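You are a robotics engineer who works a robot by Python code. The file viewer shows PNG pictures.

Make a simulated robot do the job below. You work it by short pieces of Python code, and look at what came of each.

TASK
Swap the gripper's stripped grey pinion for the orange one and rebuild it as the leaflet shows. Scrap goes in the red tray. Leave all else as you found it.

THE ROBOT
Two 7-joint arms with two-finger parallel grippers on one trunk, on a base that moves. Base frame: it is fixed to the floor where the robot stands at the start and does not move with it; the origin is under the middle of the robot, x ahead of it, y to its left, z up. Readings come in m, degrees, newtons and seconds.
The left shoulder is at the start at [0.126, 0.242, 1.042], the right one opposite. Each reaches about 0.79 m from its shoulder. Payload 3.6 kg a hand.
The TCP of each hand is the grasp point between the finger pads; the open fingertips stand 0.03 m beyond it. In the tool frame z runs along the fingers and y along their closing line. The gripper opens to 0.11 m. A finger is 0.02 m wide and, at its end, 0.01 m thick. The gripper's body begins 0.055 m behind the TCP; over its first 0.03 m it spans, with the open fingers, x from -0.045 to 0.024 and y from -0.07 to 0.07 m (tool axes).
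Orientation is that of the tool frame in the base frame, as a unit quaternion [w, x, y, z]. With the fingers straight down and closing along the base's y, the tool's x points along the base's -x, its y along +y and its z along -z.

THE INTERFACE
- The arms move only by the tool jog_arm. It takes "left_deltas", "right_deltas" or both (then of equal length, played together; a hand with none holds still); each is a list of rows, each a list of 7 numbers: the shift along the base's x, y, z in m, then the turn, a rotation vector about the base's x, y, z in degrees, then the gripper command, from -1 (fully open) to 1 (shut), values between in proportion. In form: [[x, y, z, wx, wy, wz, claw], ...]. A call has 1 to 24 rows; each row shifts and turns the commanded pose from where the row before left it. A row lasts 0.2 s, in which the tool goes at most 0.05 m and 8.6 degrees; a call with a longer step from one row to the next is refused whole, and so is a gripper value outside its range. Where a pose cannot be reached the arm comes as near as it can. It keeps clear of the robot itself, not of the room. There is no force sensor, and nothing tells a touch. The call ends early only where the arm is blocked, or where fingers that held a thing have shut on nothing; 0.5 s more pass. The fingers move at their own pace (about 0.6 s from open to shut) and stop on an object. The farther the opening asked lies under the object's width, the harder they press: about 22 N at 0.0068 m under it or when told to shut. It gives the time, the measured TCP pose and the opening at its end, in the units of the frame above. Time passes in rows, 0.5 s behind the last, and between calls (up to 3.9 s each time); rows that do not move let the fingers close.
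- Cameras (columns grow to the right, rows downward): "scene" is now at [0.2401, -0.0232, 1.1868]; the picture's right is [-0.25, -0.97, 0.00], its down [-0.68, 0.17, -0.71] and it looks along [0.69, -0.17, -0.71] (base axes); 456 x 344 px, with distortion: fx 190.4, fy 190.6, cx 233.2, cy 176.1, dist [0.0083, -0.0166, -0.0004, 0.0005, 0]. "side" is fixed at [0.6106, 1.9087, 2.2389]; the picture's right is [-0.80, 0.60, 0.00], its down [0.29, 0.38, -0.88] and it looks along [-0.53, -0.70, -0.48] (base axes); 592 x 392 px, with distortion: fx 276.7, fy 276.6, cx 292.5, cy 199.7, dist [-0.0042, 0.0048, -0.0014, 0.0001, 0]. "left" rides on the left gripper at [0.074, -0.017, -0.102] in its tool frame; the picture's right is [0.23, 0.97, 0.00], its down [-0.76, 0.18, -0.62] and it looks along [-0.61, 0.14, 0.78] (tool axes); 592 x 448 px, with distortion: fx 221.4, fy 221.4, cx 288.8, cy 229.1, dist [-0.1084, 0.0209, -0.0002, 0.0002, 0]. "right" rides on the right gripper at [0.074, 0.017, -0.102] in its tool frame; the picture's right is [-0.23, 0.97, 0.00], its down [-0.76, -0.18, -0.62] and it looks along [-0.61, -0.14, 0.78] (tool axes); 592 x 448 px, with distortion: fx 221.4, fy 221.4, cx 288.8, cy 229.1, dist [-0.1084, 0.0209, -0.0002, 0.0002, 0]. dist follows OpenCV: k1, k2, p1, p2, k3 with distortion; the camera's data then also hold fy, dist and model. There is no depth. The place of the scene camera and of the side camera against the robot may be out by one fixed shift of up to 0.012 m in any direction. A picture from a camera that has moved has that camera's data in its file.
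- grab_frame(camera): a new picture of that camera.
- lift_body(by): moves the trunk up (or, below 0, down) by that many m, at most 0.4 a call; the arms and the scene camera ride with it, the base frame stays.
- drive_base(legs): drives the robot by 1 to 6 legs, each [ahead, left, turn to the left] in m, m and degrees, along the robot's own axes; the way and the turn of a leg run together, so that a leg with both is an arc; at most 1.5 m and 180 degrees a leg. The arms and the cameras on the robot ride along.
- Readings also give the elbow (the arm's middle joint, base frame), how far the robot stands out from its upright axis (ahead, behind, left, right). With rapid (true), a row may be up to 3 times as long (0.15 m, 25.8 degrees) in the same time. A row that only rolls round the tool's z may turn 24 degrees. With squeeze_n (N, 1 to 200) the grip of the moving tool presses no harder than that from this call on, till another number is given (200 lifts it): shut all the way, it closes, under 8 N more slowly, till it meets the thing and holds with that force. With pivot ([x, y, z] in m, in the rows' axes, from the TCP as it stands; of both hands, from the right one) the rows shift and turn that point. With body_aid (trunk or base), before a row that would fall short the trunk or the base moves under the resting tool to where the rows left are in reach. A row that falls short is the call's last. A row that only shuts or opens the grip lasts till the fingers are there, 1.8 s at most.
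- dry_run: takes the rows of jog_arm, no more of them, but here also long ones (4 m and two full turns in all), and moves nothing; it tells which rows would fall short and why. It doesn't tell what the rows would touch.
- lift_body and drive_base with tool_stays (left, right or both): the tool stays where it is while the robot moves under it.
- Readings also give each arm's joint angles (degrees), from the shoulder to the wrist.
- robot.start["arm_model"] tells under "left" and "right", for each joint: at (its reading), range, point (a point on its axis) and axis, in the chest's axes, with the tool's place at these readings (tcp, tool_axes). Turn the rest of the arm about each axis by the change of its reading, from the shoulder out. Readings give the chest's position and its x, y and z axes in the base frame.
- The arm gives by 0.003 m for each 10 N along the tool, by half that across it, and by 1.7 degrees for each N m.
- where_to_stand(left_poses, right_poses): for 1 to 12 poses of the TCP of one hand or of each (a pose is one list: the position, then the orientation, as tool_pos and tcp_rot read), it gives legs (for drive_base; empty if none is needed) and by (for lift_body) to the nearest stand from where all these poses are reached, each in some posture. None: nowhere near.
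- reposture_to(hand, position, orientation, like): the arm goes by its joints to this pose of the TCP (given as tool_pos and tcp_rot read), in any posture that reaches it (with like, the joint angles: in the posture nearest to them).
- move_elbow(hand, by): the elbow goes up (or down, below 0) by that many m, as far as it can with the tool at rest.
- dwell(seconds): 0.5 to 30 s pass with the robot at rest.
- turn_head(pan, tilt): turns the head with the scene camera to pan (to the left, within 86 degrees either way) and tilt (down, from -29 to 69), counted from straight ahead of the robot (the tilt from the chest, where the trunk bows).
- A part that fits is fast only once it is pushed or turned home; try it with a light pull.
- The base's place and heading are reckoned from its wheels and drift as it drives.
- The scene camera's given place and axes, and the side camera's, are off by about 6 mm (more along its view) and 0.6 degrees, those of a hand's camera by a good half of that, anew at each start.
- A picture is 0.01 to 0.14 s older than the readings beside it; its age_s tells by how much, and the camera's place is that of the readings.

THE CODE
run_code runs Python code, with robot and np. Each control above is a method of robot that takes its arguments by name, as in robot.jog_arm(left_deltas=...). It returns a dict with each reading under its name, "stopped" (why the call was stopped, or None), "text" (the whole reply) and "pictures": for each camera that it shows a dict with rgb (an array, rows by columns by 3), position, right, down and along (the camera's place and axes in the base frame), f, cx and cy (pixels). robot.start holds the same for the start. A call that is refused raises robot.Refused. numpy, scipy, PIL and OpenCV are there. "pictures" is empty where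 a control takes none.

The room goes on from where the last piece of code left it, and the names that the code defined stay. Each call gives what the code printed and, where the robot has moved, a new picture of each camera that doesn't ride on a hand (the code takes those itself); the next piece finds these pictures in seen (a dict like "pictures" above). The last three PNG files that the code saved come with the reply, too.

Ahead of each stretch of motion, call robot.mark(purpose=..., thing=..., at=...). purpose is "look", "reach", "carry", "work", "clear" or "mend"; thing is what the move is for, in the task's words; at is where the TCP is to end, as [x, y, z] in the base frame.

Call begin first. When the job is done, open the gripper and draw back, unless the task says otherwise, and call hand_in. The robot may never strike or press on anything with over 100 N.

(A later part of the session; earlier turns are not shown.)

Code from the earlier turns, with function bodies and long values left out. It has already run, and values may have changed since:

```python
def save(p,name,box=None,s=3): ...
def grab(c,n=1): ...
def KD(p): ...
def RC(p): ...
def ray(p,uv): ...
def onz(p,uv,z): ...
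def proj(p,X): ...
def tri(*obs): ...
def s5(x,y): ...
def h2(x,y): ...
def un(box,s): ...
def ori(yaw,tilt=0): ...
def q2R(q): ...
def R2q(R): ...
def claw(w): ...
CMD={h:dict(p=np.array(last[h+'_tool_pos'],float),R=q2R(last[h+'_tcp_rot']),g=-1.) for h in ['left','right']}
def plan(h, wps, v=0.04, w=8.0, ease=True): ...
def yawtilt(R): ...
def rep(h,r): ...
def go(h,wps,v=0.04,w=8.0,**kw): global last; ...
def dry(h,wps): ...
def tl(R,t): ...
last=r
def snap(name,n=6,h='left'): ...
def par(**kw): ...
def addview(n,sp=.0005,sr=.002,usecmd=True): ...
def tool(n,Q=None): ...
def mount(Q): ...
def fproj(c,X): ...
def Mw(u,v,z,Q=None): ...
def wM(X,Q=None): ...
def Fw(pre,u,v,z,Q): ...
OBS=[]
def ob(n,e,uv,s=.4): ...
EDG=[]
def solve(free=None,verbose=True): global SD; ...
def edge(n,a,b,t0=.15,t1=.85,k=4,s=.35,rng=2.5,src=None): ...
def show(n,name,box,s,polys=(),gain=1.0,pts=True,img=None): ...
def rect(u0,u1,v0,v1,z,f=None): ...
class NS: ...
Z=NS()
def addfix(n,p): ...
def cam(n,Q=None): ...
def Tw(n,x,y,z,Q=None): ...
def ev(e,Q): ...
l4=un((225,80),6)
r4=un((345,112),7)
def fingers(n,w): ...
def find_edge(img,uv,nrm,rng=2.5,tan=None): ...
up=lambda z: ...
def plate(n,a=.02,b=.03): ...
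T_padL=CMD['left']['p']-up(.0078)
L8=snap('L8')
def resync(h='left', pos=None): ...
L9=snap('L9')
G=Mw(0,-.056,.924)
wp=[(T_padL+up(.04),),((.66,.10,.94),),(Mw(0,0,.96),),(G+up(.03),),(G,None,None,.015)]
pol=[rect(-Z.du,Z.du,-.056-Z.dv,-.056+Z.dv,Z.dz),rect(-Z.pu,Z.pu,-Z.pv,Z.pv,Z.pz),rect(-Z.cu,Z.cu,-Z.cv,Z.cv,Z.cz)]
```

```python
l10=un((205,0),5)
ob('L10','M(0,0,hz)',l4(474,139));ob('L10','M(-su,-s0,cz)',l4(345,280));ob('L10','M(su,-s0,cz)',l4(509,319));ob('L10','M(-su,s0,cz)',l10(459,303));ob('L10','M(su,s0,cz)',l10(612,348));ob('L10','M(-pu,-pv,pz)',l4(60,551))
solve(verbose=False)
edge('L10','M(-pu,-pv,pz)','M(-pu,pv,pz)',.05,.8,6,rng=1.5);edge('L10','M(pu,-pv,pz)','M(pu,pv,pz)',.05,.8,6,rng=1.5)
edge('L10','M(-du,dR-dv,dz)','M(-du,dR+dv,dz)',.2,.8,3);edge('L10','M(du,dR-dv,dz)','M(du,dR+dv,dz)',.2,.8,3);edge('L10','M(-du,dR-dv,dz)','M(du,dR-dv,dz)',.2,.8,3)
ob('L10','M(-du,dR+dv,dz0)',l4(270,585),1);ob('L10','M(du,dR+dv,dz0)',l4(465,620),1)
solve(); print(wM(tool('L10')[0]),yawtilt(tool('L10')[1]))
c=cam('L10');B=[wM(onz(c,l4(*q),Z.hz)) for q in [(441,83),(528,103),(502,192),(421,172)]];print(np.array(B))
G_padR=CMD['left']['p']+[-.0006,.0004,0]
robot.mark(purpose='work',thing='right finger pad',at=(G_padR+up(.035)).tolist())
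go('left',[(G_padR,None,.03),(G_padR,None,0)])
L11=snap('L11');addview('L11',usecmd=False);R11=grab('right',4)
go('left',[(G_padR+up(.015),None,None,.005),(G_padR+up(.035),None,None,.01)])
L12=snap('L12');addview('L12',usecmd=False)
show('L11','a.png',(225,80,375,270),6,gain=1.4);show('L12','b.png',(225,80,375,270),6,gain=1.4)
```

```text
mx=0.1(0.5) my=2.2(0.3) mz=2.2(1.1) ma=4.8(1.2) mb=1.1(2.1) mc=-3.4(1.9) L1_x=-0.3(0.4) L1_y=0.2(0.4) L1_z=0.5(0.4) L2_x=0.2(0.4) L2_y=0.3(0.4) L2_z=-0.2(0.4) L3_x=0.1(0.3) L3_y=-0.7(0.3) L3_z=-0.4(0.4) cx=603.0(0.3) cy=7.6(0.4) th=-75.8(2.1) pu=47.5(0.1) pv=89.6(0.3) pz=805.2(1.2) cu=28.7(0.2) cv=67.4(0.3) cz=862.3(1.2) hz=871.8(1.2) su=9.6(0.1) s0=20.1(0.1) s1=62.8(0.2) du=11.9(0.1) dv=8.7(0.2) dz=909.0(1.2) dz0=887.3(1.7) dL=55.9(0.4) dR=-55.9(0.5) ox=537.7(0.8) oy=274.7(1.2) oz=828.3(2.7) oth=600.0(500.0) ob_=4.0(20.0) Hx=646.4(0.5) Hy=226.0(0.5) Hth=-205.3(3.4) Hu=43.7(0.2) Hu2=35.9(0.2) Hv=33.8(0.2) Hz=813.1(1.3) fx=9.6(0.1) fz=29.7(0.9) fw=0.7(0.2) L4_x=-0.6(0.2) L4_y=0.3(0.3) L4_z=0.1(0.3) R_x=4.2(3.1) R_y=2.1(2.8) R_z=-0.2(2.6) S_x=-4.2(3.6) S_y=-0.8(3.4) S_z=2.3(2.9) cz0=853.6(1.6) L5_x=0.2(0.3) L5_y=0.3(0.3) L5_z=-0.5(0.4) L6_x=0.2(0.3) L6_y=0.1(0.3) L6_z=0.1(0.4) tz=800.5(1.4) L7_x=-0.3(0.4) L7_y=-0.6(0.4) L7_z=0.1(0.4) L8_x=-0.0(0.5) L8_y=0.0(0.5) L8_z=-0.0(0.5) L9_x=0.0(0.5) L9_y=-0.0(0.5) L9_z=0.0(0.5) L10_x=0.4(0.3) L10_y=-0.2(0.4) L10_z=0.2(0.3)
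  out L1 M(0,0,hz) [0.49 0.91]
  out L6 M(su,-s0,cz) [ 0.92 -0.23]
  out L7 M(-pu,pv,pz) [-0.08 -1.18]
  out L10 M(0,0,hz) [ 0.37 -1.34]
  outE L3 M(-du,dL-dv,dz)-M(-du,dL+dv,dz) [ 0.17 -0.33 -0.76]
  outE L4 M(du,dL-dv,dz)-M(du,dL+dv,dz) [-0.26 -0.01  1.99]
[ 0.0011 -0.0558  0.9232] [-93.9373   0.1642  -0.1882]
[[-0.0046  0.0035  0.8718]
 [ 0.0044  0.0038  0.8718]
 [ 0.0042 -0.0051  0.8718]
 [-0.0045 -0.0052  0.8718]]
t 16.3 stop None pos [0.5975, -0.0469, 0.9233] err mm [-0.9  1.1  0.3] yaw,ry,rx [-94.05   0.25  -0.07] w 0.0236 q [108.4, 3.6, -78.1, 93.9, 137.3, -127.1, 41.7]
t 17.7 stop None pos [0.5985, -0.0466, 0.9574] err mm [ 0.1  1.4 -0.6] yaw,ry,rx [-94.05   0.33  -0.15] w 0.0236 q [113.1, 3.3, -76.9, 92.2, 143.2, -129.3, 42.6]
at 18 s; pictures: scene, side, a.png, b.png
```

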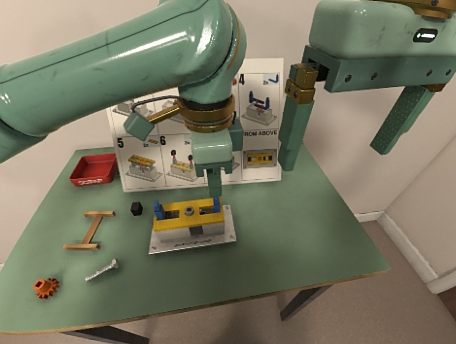

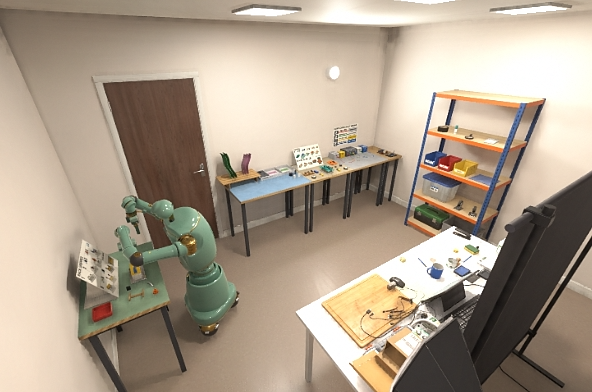

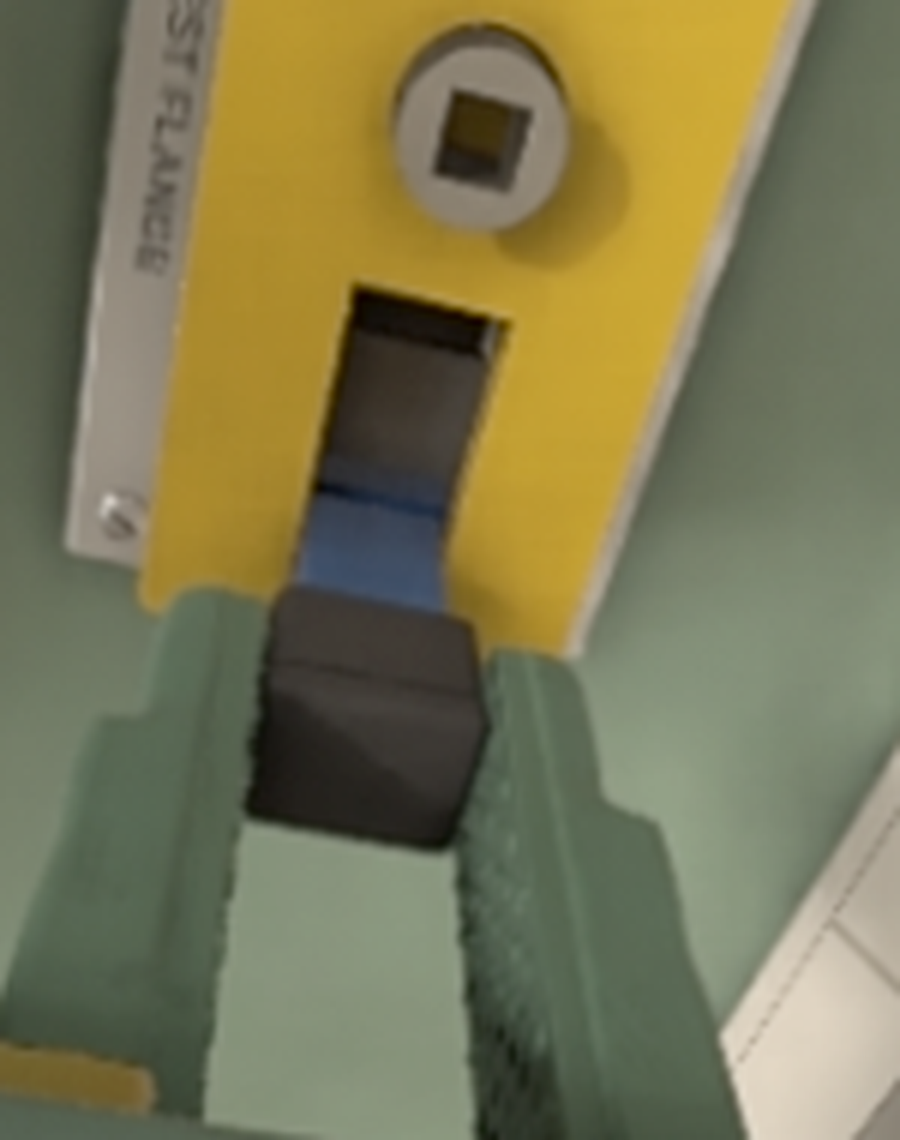

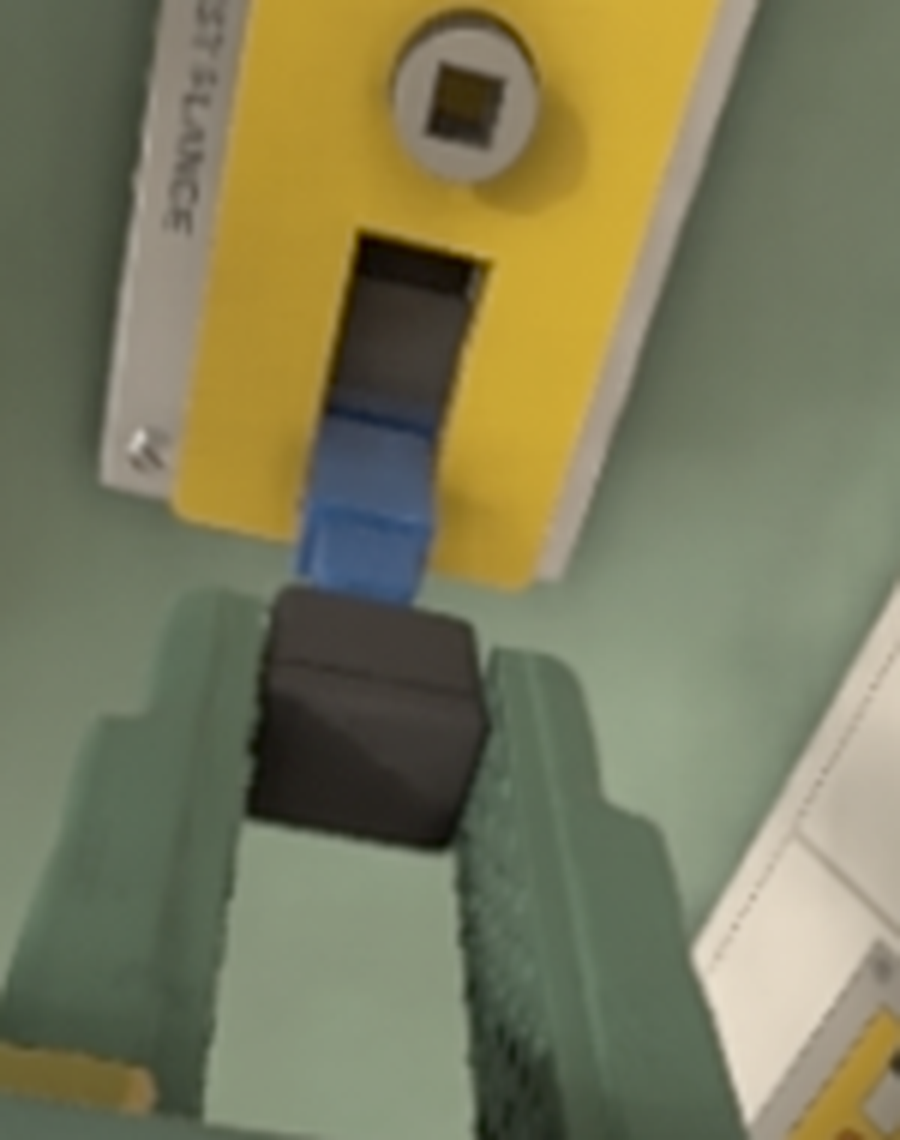

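```python
T_padR=np.array([.624,.139,.8338])
robot.mark(purpose='carry',thing='right finger pad',at=T_padR.tolist())
go('left',[((.612,.07,.96),),((.621,.125,.94),),(T_padR+up(.06),),(T_padR+up(.016),None,None,.025),(T_padR+up(.004),),(T_padR,None,None,.002)])
L13=snap('L13');addview('L13',usecmd=False);print(L13['T0'][0])
show('L13','a.png',(130,20,450,280),4,gain=1.2)
```

```text
t 20.3 stop None pos [0.6262, 0.1396, 0.8362] err mm [2.2 0.6 2.4] yaw,ry,rx [-94.05   0.09  -0.24] w 0.0236 q [88.1, 35.2, -70.0, 112.9, 126.2, -130.5, 26.7]
[0.6257 0.1395 0.8365]
at 20 s; pictures: scene, side, a.png
```

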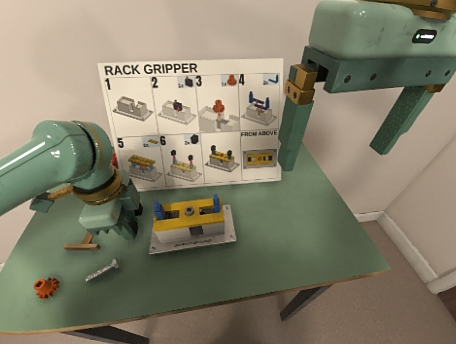

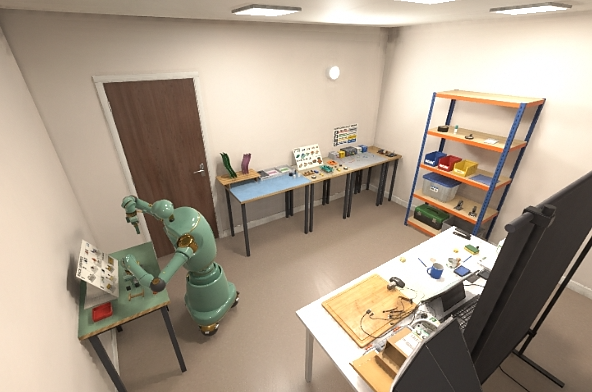

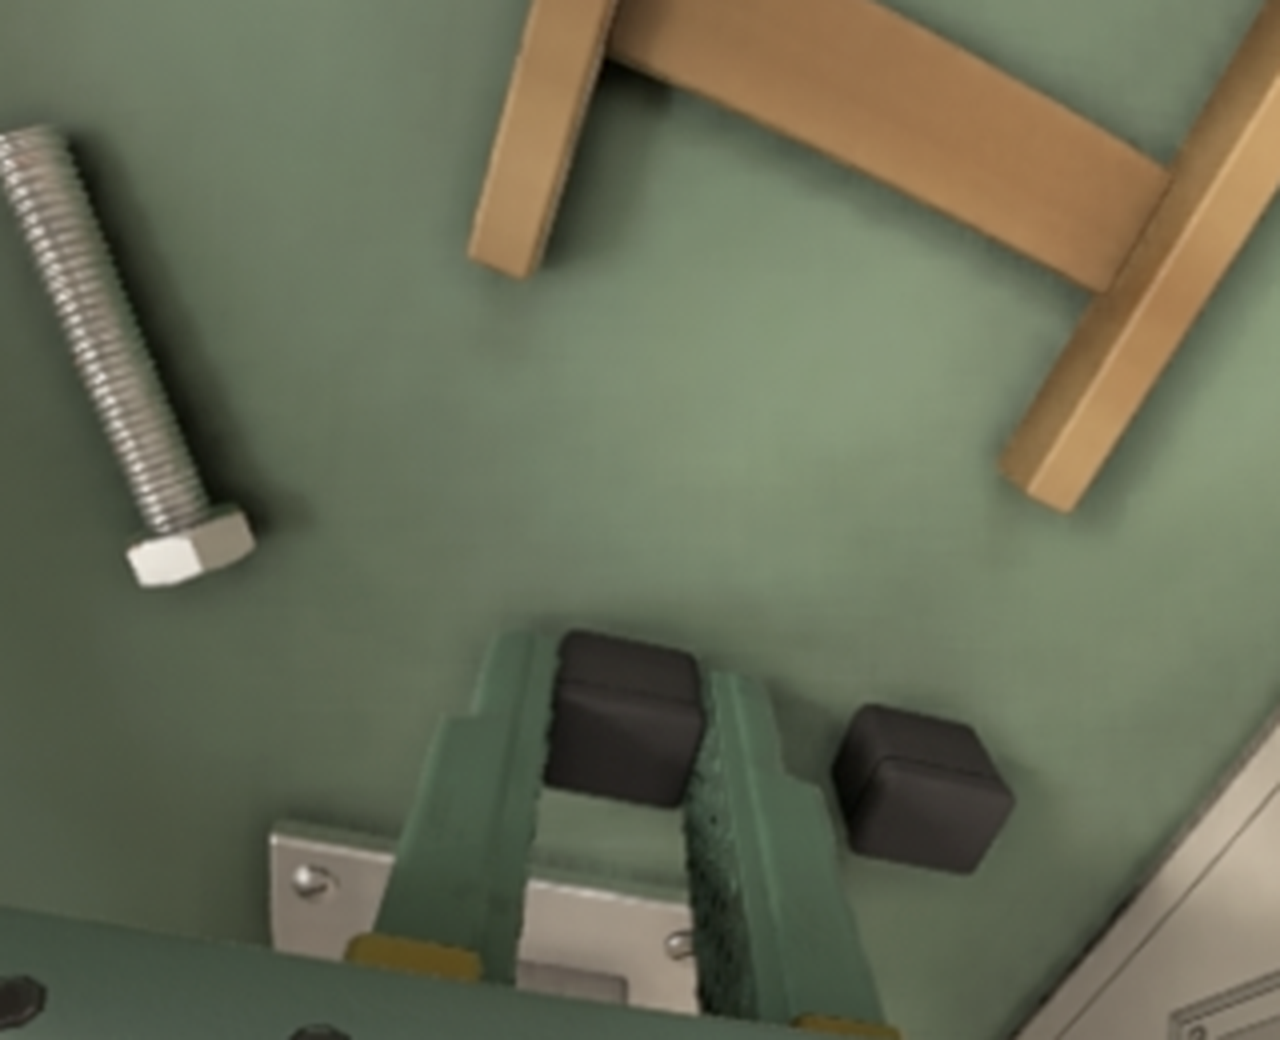

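```python
T_padR=T_padR-up(.0008)
robot.mark(purpose='clear',thing='right finger pad',at=(T_padR+up(.04)).tolist())
go('left',[(T_padR,),(T_padR,None,.036)])
L14=snap('L14');addview('L14',usecmd=False);print(L14['T0'][0])
show('L14','c.png',(130,20,450,280),3,gain=1.2)
G=Mw(0,0,.886)
robot.mark(purpose='reach',thing='yellow cover',at=G.tolist())
go('left',[(T_padR+up(.04),),((.62,.125,.93),None,.05),(Mw(0.003,0.06,.955),None,.072),(Mw(0,0.01,.94),),(G+up(.025),),(G+up(.005),),(G,)])
L15=snap('L15');addview('L15',usecmd=False);R15=grab('right',4)
print(wM(tool('L15')[0]))
pol=[rect(-Z.pu,Z.pu,-Z.pv,Z.pv,Z.pz),rect(-Z.cu,Z.cu,-Z.cv,Z.cv,Z.cz)]
show('L15','a.png',(165,0,435,280),4.5,pol,gain=1.3);save(R15,'b.png',(345,112,545,262),7)
```

```text
t 21.1 stop None pos [0.6245, 0.1393, 0.8332] err mm [0.5 0.3 0.2] yaw,ry,rx [-94.05   0.25  -0.23] w 0.0358 q [87.7, 35.3, -69.9, 113.0, 125.7, -130.3, 26.5]
[0.6246 0.1389 0.8329]
t 23.4 stop None pos [0.6032, 0.0077, 0.887] err mm [0.2 0.1 1. ] yaw,ry,rx [-94.3   -0.08  -0.08] w 0.072 q [101.2, 13.7, -77.0, 104.1, 132.8, -128.4, 40.8]
[-0.0008  0.0006  0.8865]
at 23 s; pictures: scene, side, c.png, a.png, b.png
```

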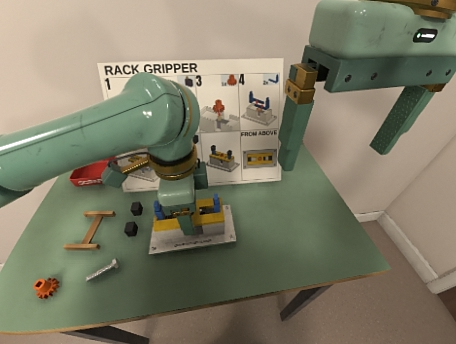

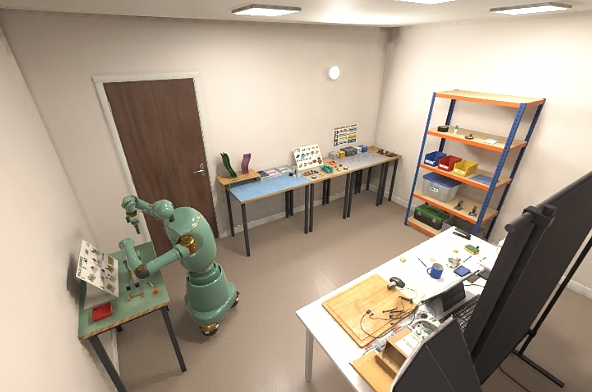

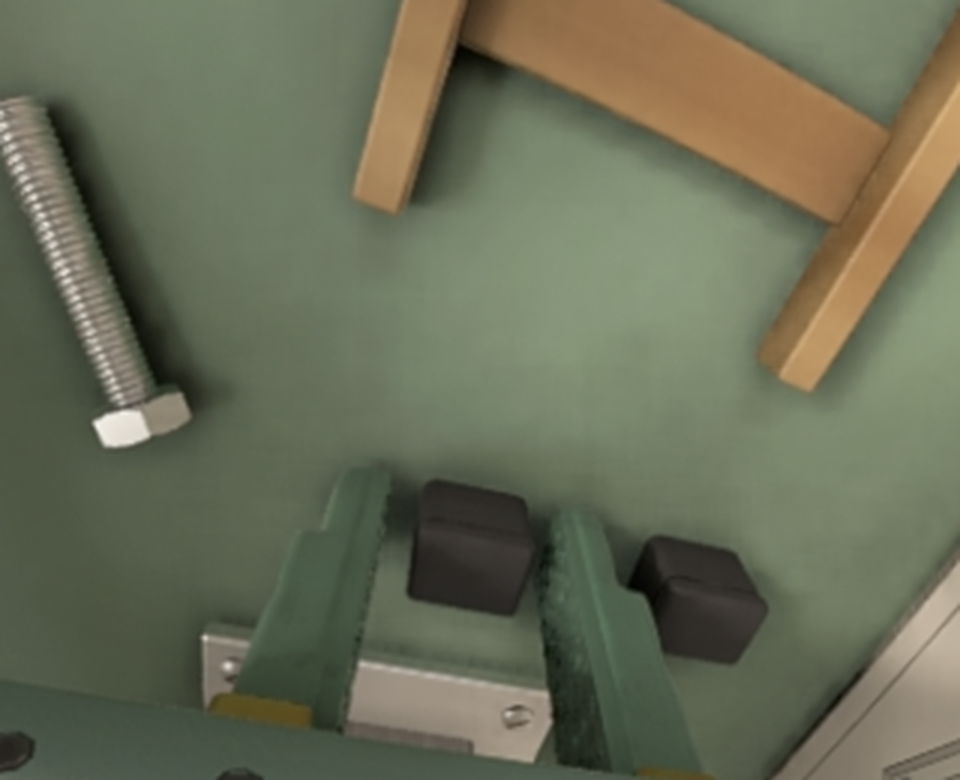

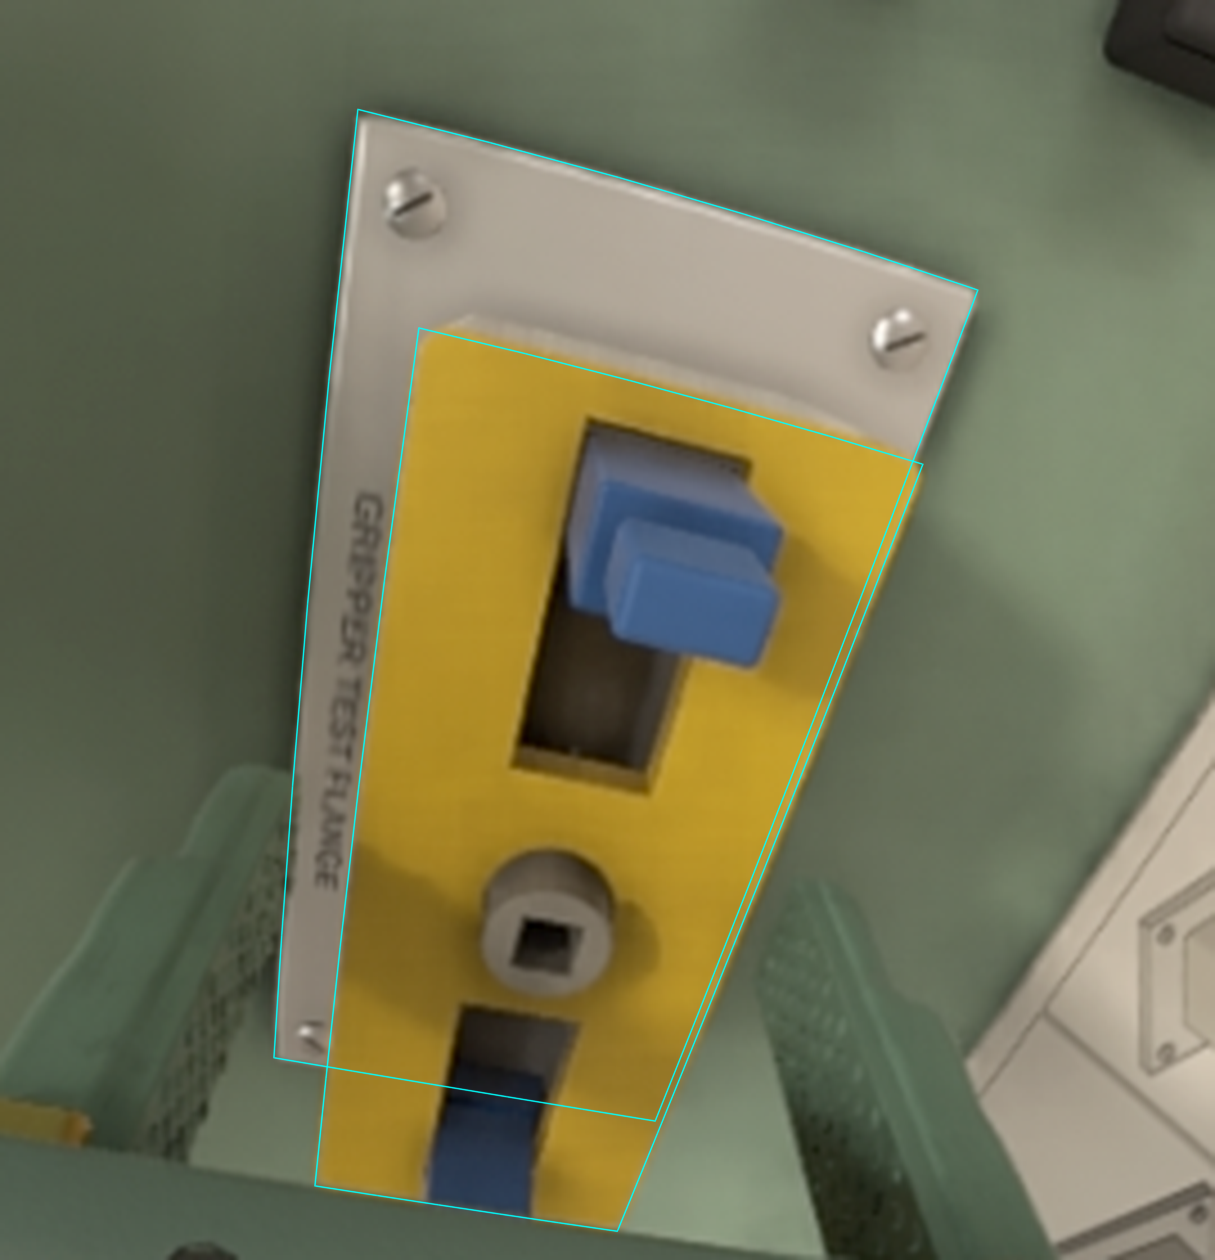

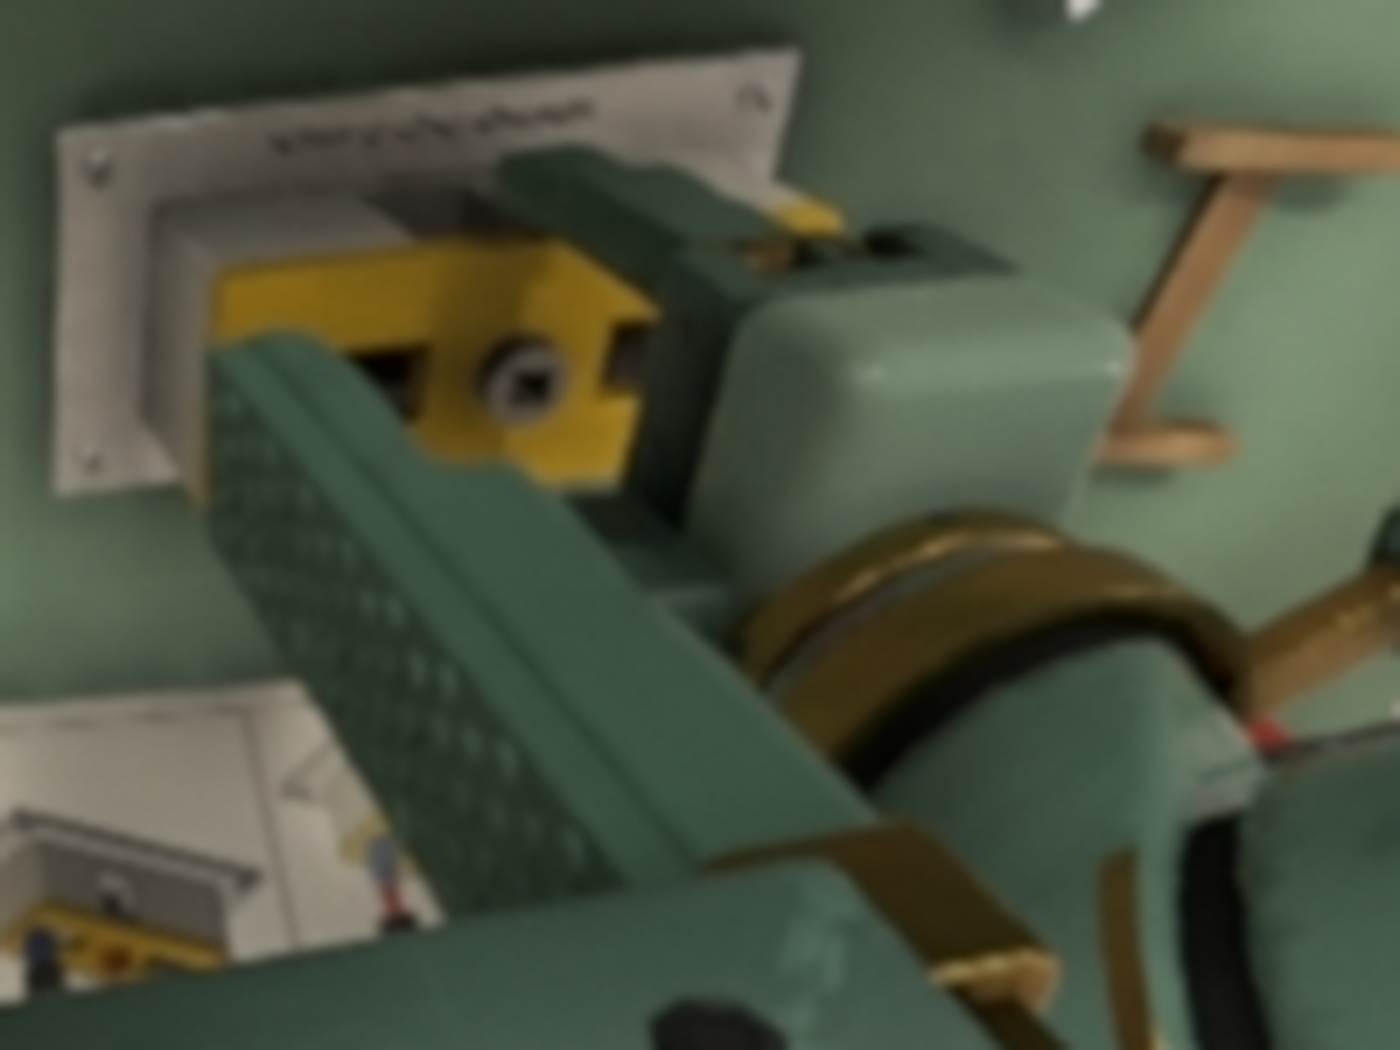

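```python
l15=un((165,0),4.5)
par(hu=(0,.0005),hv=(0,.0005),ku=.009,kv=.006,kz=.888,gu=.006,gv=.0035,gz=.903,kL=.056)
OBS[:]=[(o[0],compile('M(hu,hv,hz)','e','eval'),o[2],o[3],'M(hu,hv,hz)') if o[4]=='M(0,0,hz)' else o for o in OBS]
plate('L15',0,.085); EDG.pop()
ob('L15','M(hu,hv,hz)',l15(547,948));ob('L15','M(-su,s0,cz)',l15(509,767));ob('L15','M(su,s0,cz)',l15(650,797));ob('L15','M(-su,s1,cz)',l15(587,416));ob('L15','M(su,s1,cz)',l15(755,460));ob('L15','M(-su,-s0,cz)',l15(460,1002));ob('L15','M(su,-s0,cz)',l15(581,1022));ob('L15','M(-su,s0,cz0)',l15(519,743),.5);ob('L15','M(pu,pv,pz)',l15(979,290))
ob('L15','M(gu,kL-gv,gz)',l15(755,671),.8);ob('L15','M(-gu,kL-gv,gz)',l15(610,637),.8);ob('L15','M(gu,kL+gv,gz)',l15(783,590),.8);ob('L15','M(-gu,kL+gv,gz)',l15(630,553),.8)
ob('L15','M(-ku,kL+kv,kz)',l15(602,478),.8);ob('L15','M(ku,kL+kv,kz)',l15(787,526),.8);ob('L15','M(-ku,kL-kv,kz)',l15(570,607),.8)
ob('L6','M(-ku,kL+kv,kz)',l4(303,491),.8);ob('L6','M(ku,kL+kv,kz)',l4(437,515),.8);ob('L6','M(-ku,kL-kv,kz)',l4(287,568),.8)
ob('R','M(gu,kL+gv,gz)',r4(867,455),.8);ob('R','M(-gu,kL+gv,gz)',r4(888,398),.8);ob('R','M(-ku,kL+kv,kz)',r4(855,352),.8)
for n,a,b,c_ in [('L11',(482,141),(353,282),(515,320)),('L12',(464,105),(357,229),(495,260))]:
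    ob(n,'M(hu,hv,hz)',l4(*a));ob(n,'M(-su,-s0,cz)',l4(*b));ob(n,'M(su,-s0,cz)',l4(*c_))
    edge(n,'M(-pu,-pv,pz)','M(-pu,pv,pz)',.05,.8,6,rng=2);edge(n,'M(pu,-pv,pz)','M(pu,pv,pz)',.05,.8,6,rng=2)
ob('L11','M(-pu,-pv,pz)',l4(65,552));ob('L12','M(-pu,-pv,pz)',l4(98,485));ob('L12','M(pu,-pv,pz)',l4(561,585))
solve()
for n in ['L5','L11','L15']: print(n,wM(tool(n)[0]),yawtilt(tool(n)[1]))
S15=grab('scene',6);save(S15,'a.png',(142,184,242,260),12)
```

```text
mx=-0.1(0.4) my=2.1(0.3) mz=2.0(1.1) ma=6.0(1.0) mb=-0.1(1.7) mc=-3.7(1.7) L1_x=-0.1(0.4) L1_y=0.2(0.4) L1_z=0.5(0.4) L2_x=0.2(0.4) L2_y=0.3(0.4) L2_z=-0.2(0.4) L3_x=0.0(0.2) L3_y=-0.7(0.3) L3_z=-0.5(0.3) cx=603.0(0.2) cy=8.0(0.4) th=-76.8(1.8) pu=47.5(0.1) pv=89.4(0.2) pz=805.3(1.2) cu=28.7(0.2) cv=67.3(0.3) cz=862.4(1.1) hz=871.2(1.2) su=9.6(0.1) s0=20.0(0.1) s1=62.6(0.2) du=11.9(0.1) dv=8.7(0.2) dz=908.8(1.2) dz0=887.1(1.7) dL=55.5(0.4) dR=-56.2(0.5) ox=537.8(0.8) oy=274.9(1.2) oz=828.6(2.7) oth=600.0(500.0) ob_=4.0(20.0) Hx=646.4(0.5) Hy=226.1(0.5) Hth=-205.8(3.3) Hu=43.7(0.2) Hu2=35.9(0.2) Hv=33.8(0.2) Hz=813.3(1.2) fx=9.6(0.1) fz=29.7(0.9) fw=0.7(0.2) L4_x=-0.6(0.2) L4_y=0.4(0.3) L4_z=0.1(0.3) R_x=2.8(2.9) R_y=2.3(2.6) R_z=-0.8(2.5) S_x=-4.1(3.5) S_y=-1.3(3.3) S_z=1.4(2.8) cz0=854.0(1.3) L5_x=0.1(0.3) L5_y=0.4(0.3) L5_z=-0.5(0.4) L6_x=0.1(0.3) L6_y=0.1(0.3) L6_z=-0.0(0.4) tz=800.7(1.3) L7_x=-0.3(0.4) L7_y=-0.5(0.4) L7_z=0.2(0.4) L8_x=-0.0(0.5) L8_y=-0.0(0.5) L8_z=-0.0(0.5) L9_x=0.0(0.5) L9_y=0.0(0.5) L9_z=-0.0(0.5) L10_x=0.3(0.3) L10_y=-0.0(0.3) L10_z=0.1(0.3) L11_x=0.6(0.3) L11_y=-0.2(0.3) L11_z=0.2(0.4) L12_x=0.1(0.3) L12_y=-0.3(0.3) L12_z=0.2(0.4) L13_x=-0.0(0.5) L13_y=0.0(0.5) L13_z=0.0(0.5) L14_x=0.0(0.5) L14_y=-0.0(0.5) L14_z=0.0(0.5) L15_x=-0.4(0.2) L15_y=0.2(0.2) L15_z=-0.1(0.3) hu=-0.1(0.1) hv=-0.9(0.2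) ku=8.9(0.2) kv=6.0(0.2) kz=887.5(1.4) gu=6.3(0.2) gv=3.4(0.1) gz=903.2(1.3) kL=54.4(0.3)
  out L4 M(su,-s0,cz) [0.87 0.09]
  out L6 M(su,-s0,cz) [ 0.99 -0.34]
  out L7 M(-pu,pv,pz) [-0.09 -1.17]
  out L15 M(-su,s0,cz0) [-1.41 -0.12]
  outE L3 M(-du,dL-dv,dz)-M(-du,dL+dv,dz) [ 0.15 -0.35 -0.78]
  outE L4 M(du,dL-dv,dz)-M(du,dL+dv,dz) [-0.28 -0.03  1.97]
L5 [-0.0001  0.0572  0.9242] [-94.1009   0.2102  -0.0633]
L11 [ 0.     -0.0559  0.9239] [-93.9599   0.192   -0.0816]
L15 [-0.0012  0.0003  0.8864] [-94.2833  -0.1432  -0.0783]
at 23 s; pictures: a.png
```

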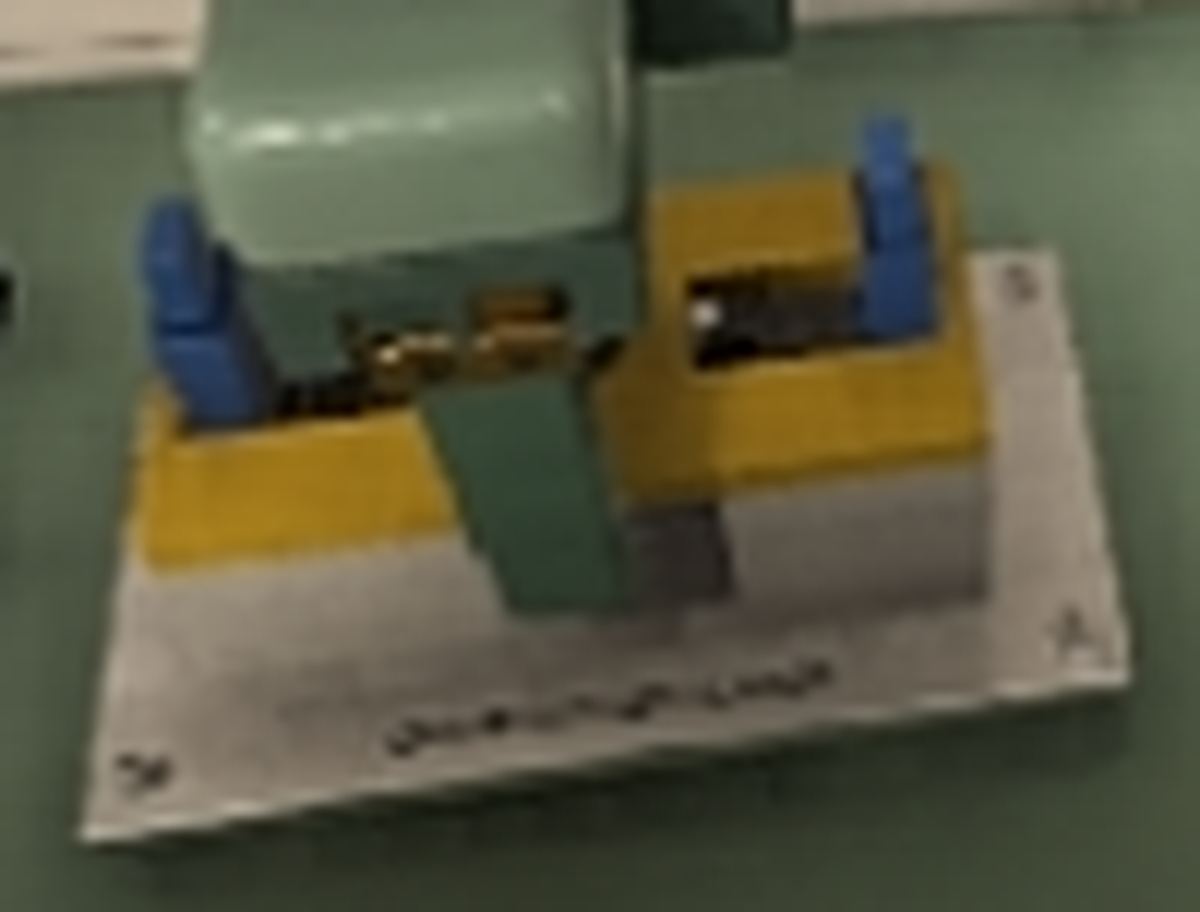

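```python
G_cov=CMD['left']['p']+[.0005,0,-.0003]
robot.mark(purpose='work',thing='yellow cover',at=(G_cov+up(.07)).tolist())
go('left',[(G_cov,None,.064),(G_cov,None,0)])
L16=snap('L16');addview('L16',usecmd=False);R16=grab('right',4);S16=grab('scene',4)
go('left',[(G_cov+up(.02),None,None,.004)])
L17=snap('L17');addview('L17',usecmd=False);R17=grab('right',4);S17=grab('scene',4)
show('L16','a.png',(165,0,435,280),4,gain=1.3);show('L17','b.png',(165,0,435,280),4,gain=1.3);save(S17,'c.png',(142,174,242,260),11)
```

```text
t 24.7 stop None pos [0.6028, 0.0076, 0.8864] err mm [-0.7 -0.   0.7] yaw,ry,rx [-94.3    0.08  -0.08] w 0.0574 q [101.3, 13.7, -77.0, 103.9, 132.8, -128.4, 40.6]
t 26.2 stop None pos [0.6036, 0.0073, 0.9074] err mm [ 0.1 -0.3  1.7] yaw,ry,rx [-94.3   -0.08  -0.08] w 0.0574 q [104.7, 13.5, -77.0, 103.2, 136.3, -128.5, 40.9]
at 26 s; pictures: scene, side, a.png, b.png, c.png
```

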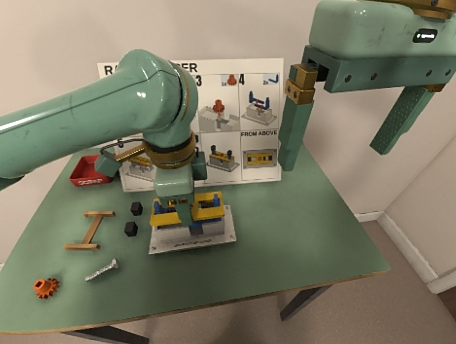

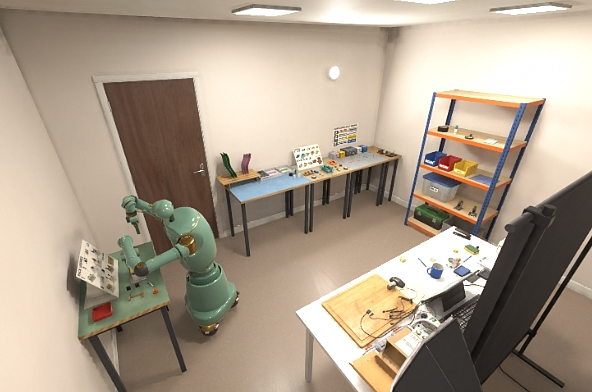

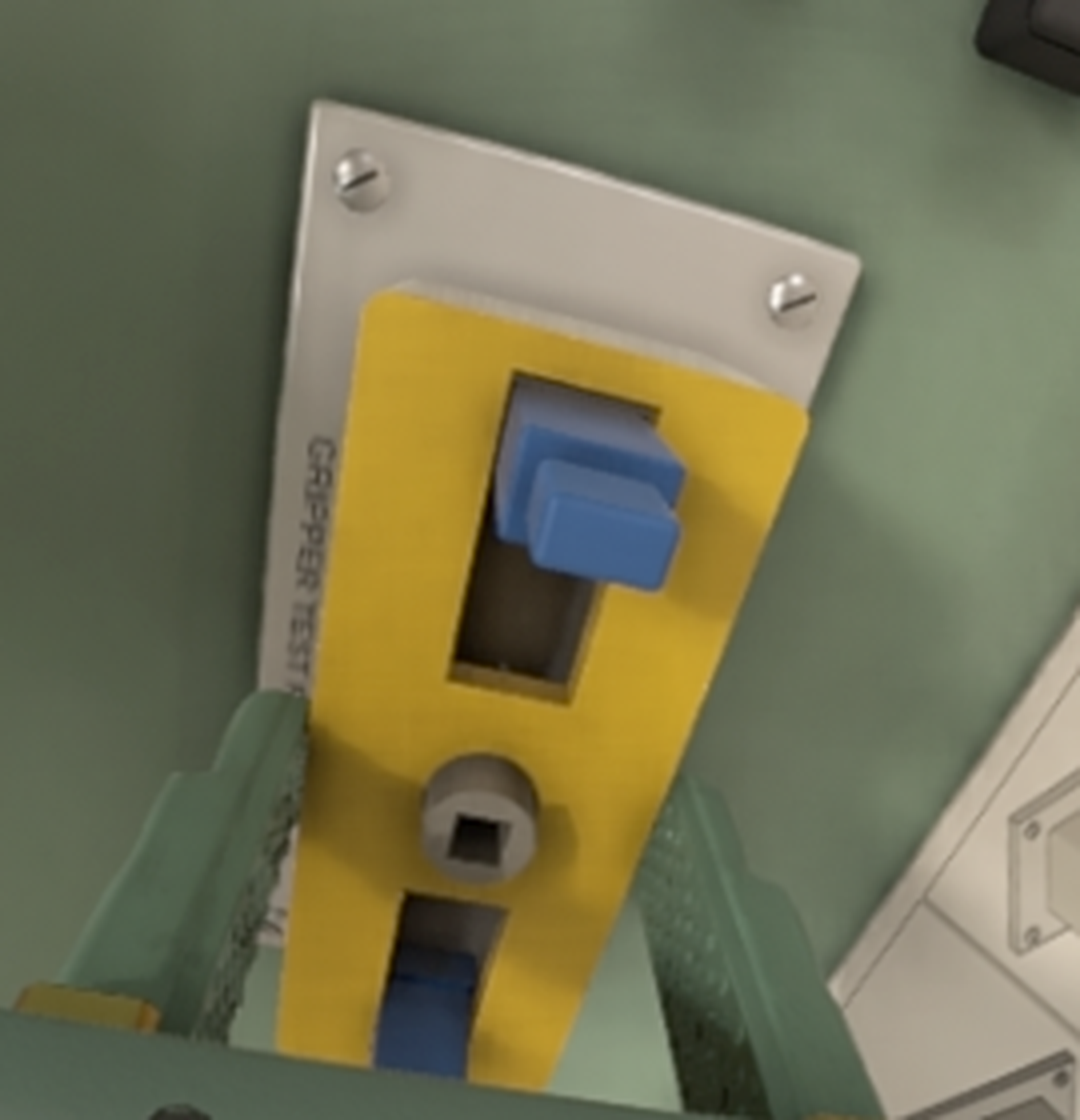

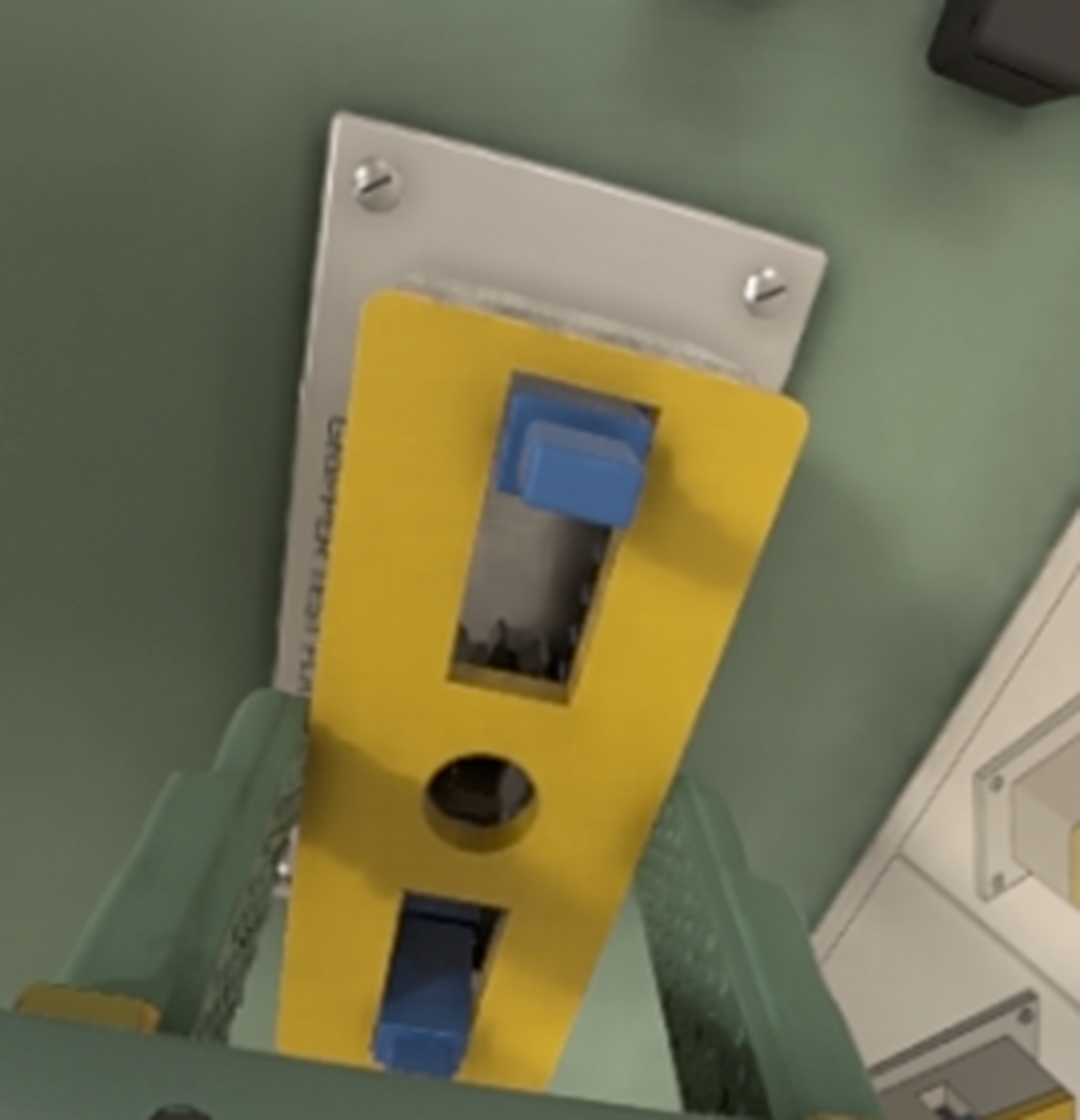

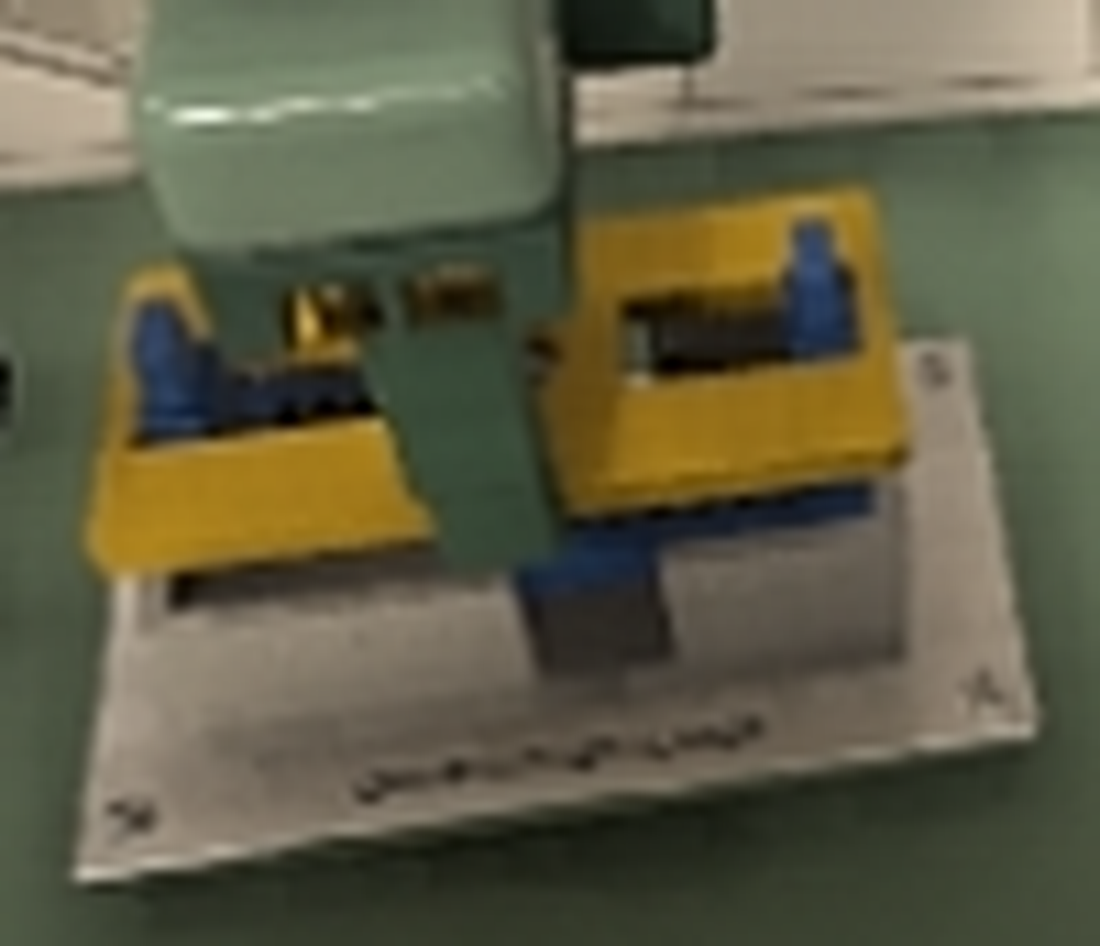

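```python
T_cov=np.array([Z.Hx,Z.Hy,.8458]);HY=np.degrees(Z.Hth)
robot.mark(purpose='carry',thing='yellow cover',at=T_cov.tolist())
go('left',[(G_cov+up(.04),None,None,.01),(G_cov+up(.072),None,None,.016),((.62,.10,.962),ori(-55)),((.641,.205,.935),ori(HY-8)),(T_cov+up(.05),ori(HY),None,.025),(T_cov+up(.016),),(T_cov+up(.006),)])
L18=snap('L18');addview('L18',usecmd=False);R18=grab('right',6);S18=grab('scene',6)
show('L18','a.png',(0,0,480,290),3,gain=1.2);save(R18,'b.png',(345,112,565,222),6.5);save(S18,'c.png',(142,184,242,260),12)
```

```text
t 30.2 stop None pos [0.6436, 0.2292, 0.852] err mm [-2.8  3.1  0.2] yaw,ry,rx [-11.93   0.14  -0.22] w 0.0574 q [107.6, 50.7, -90.2, 111.8, 125.5, -109.2, 84.1]
at 30 s; pictures: scene, side, a.png, b.png, c.png
```

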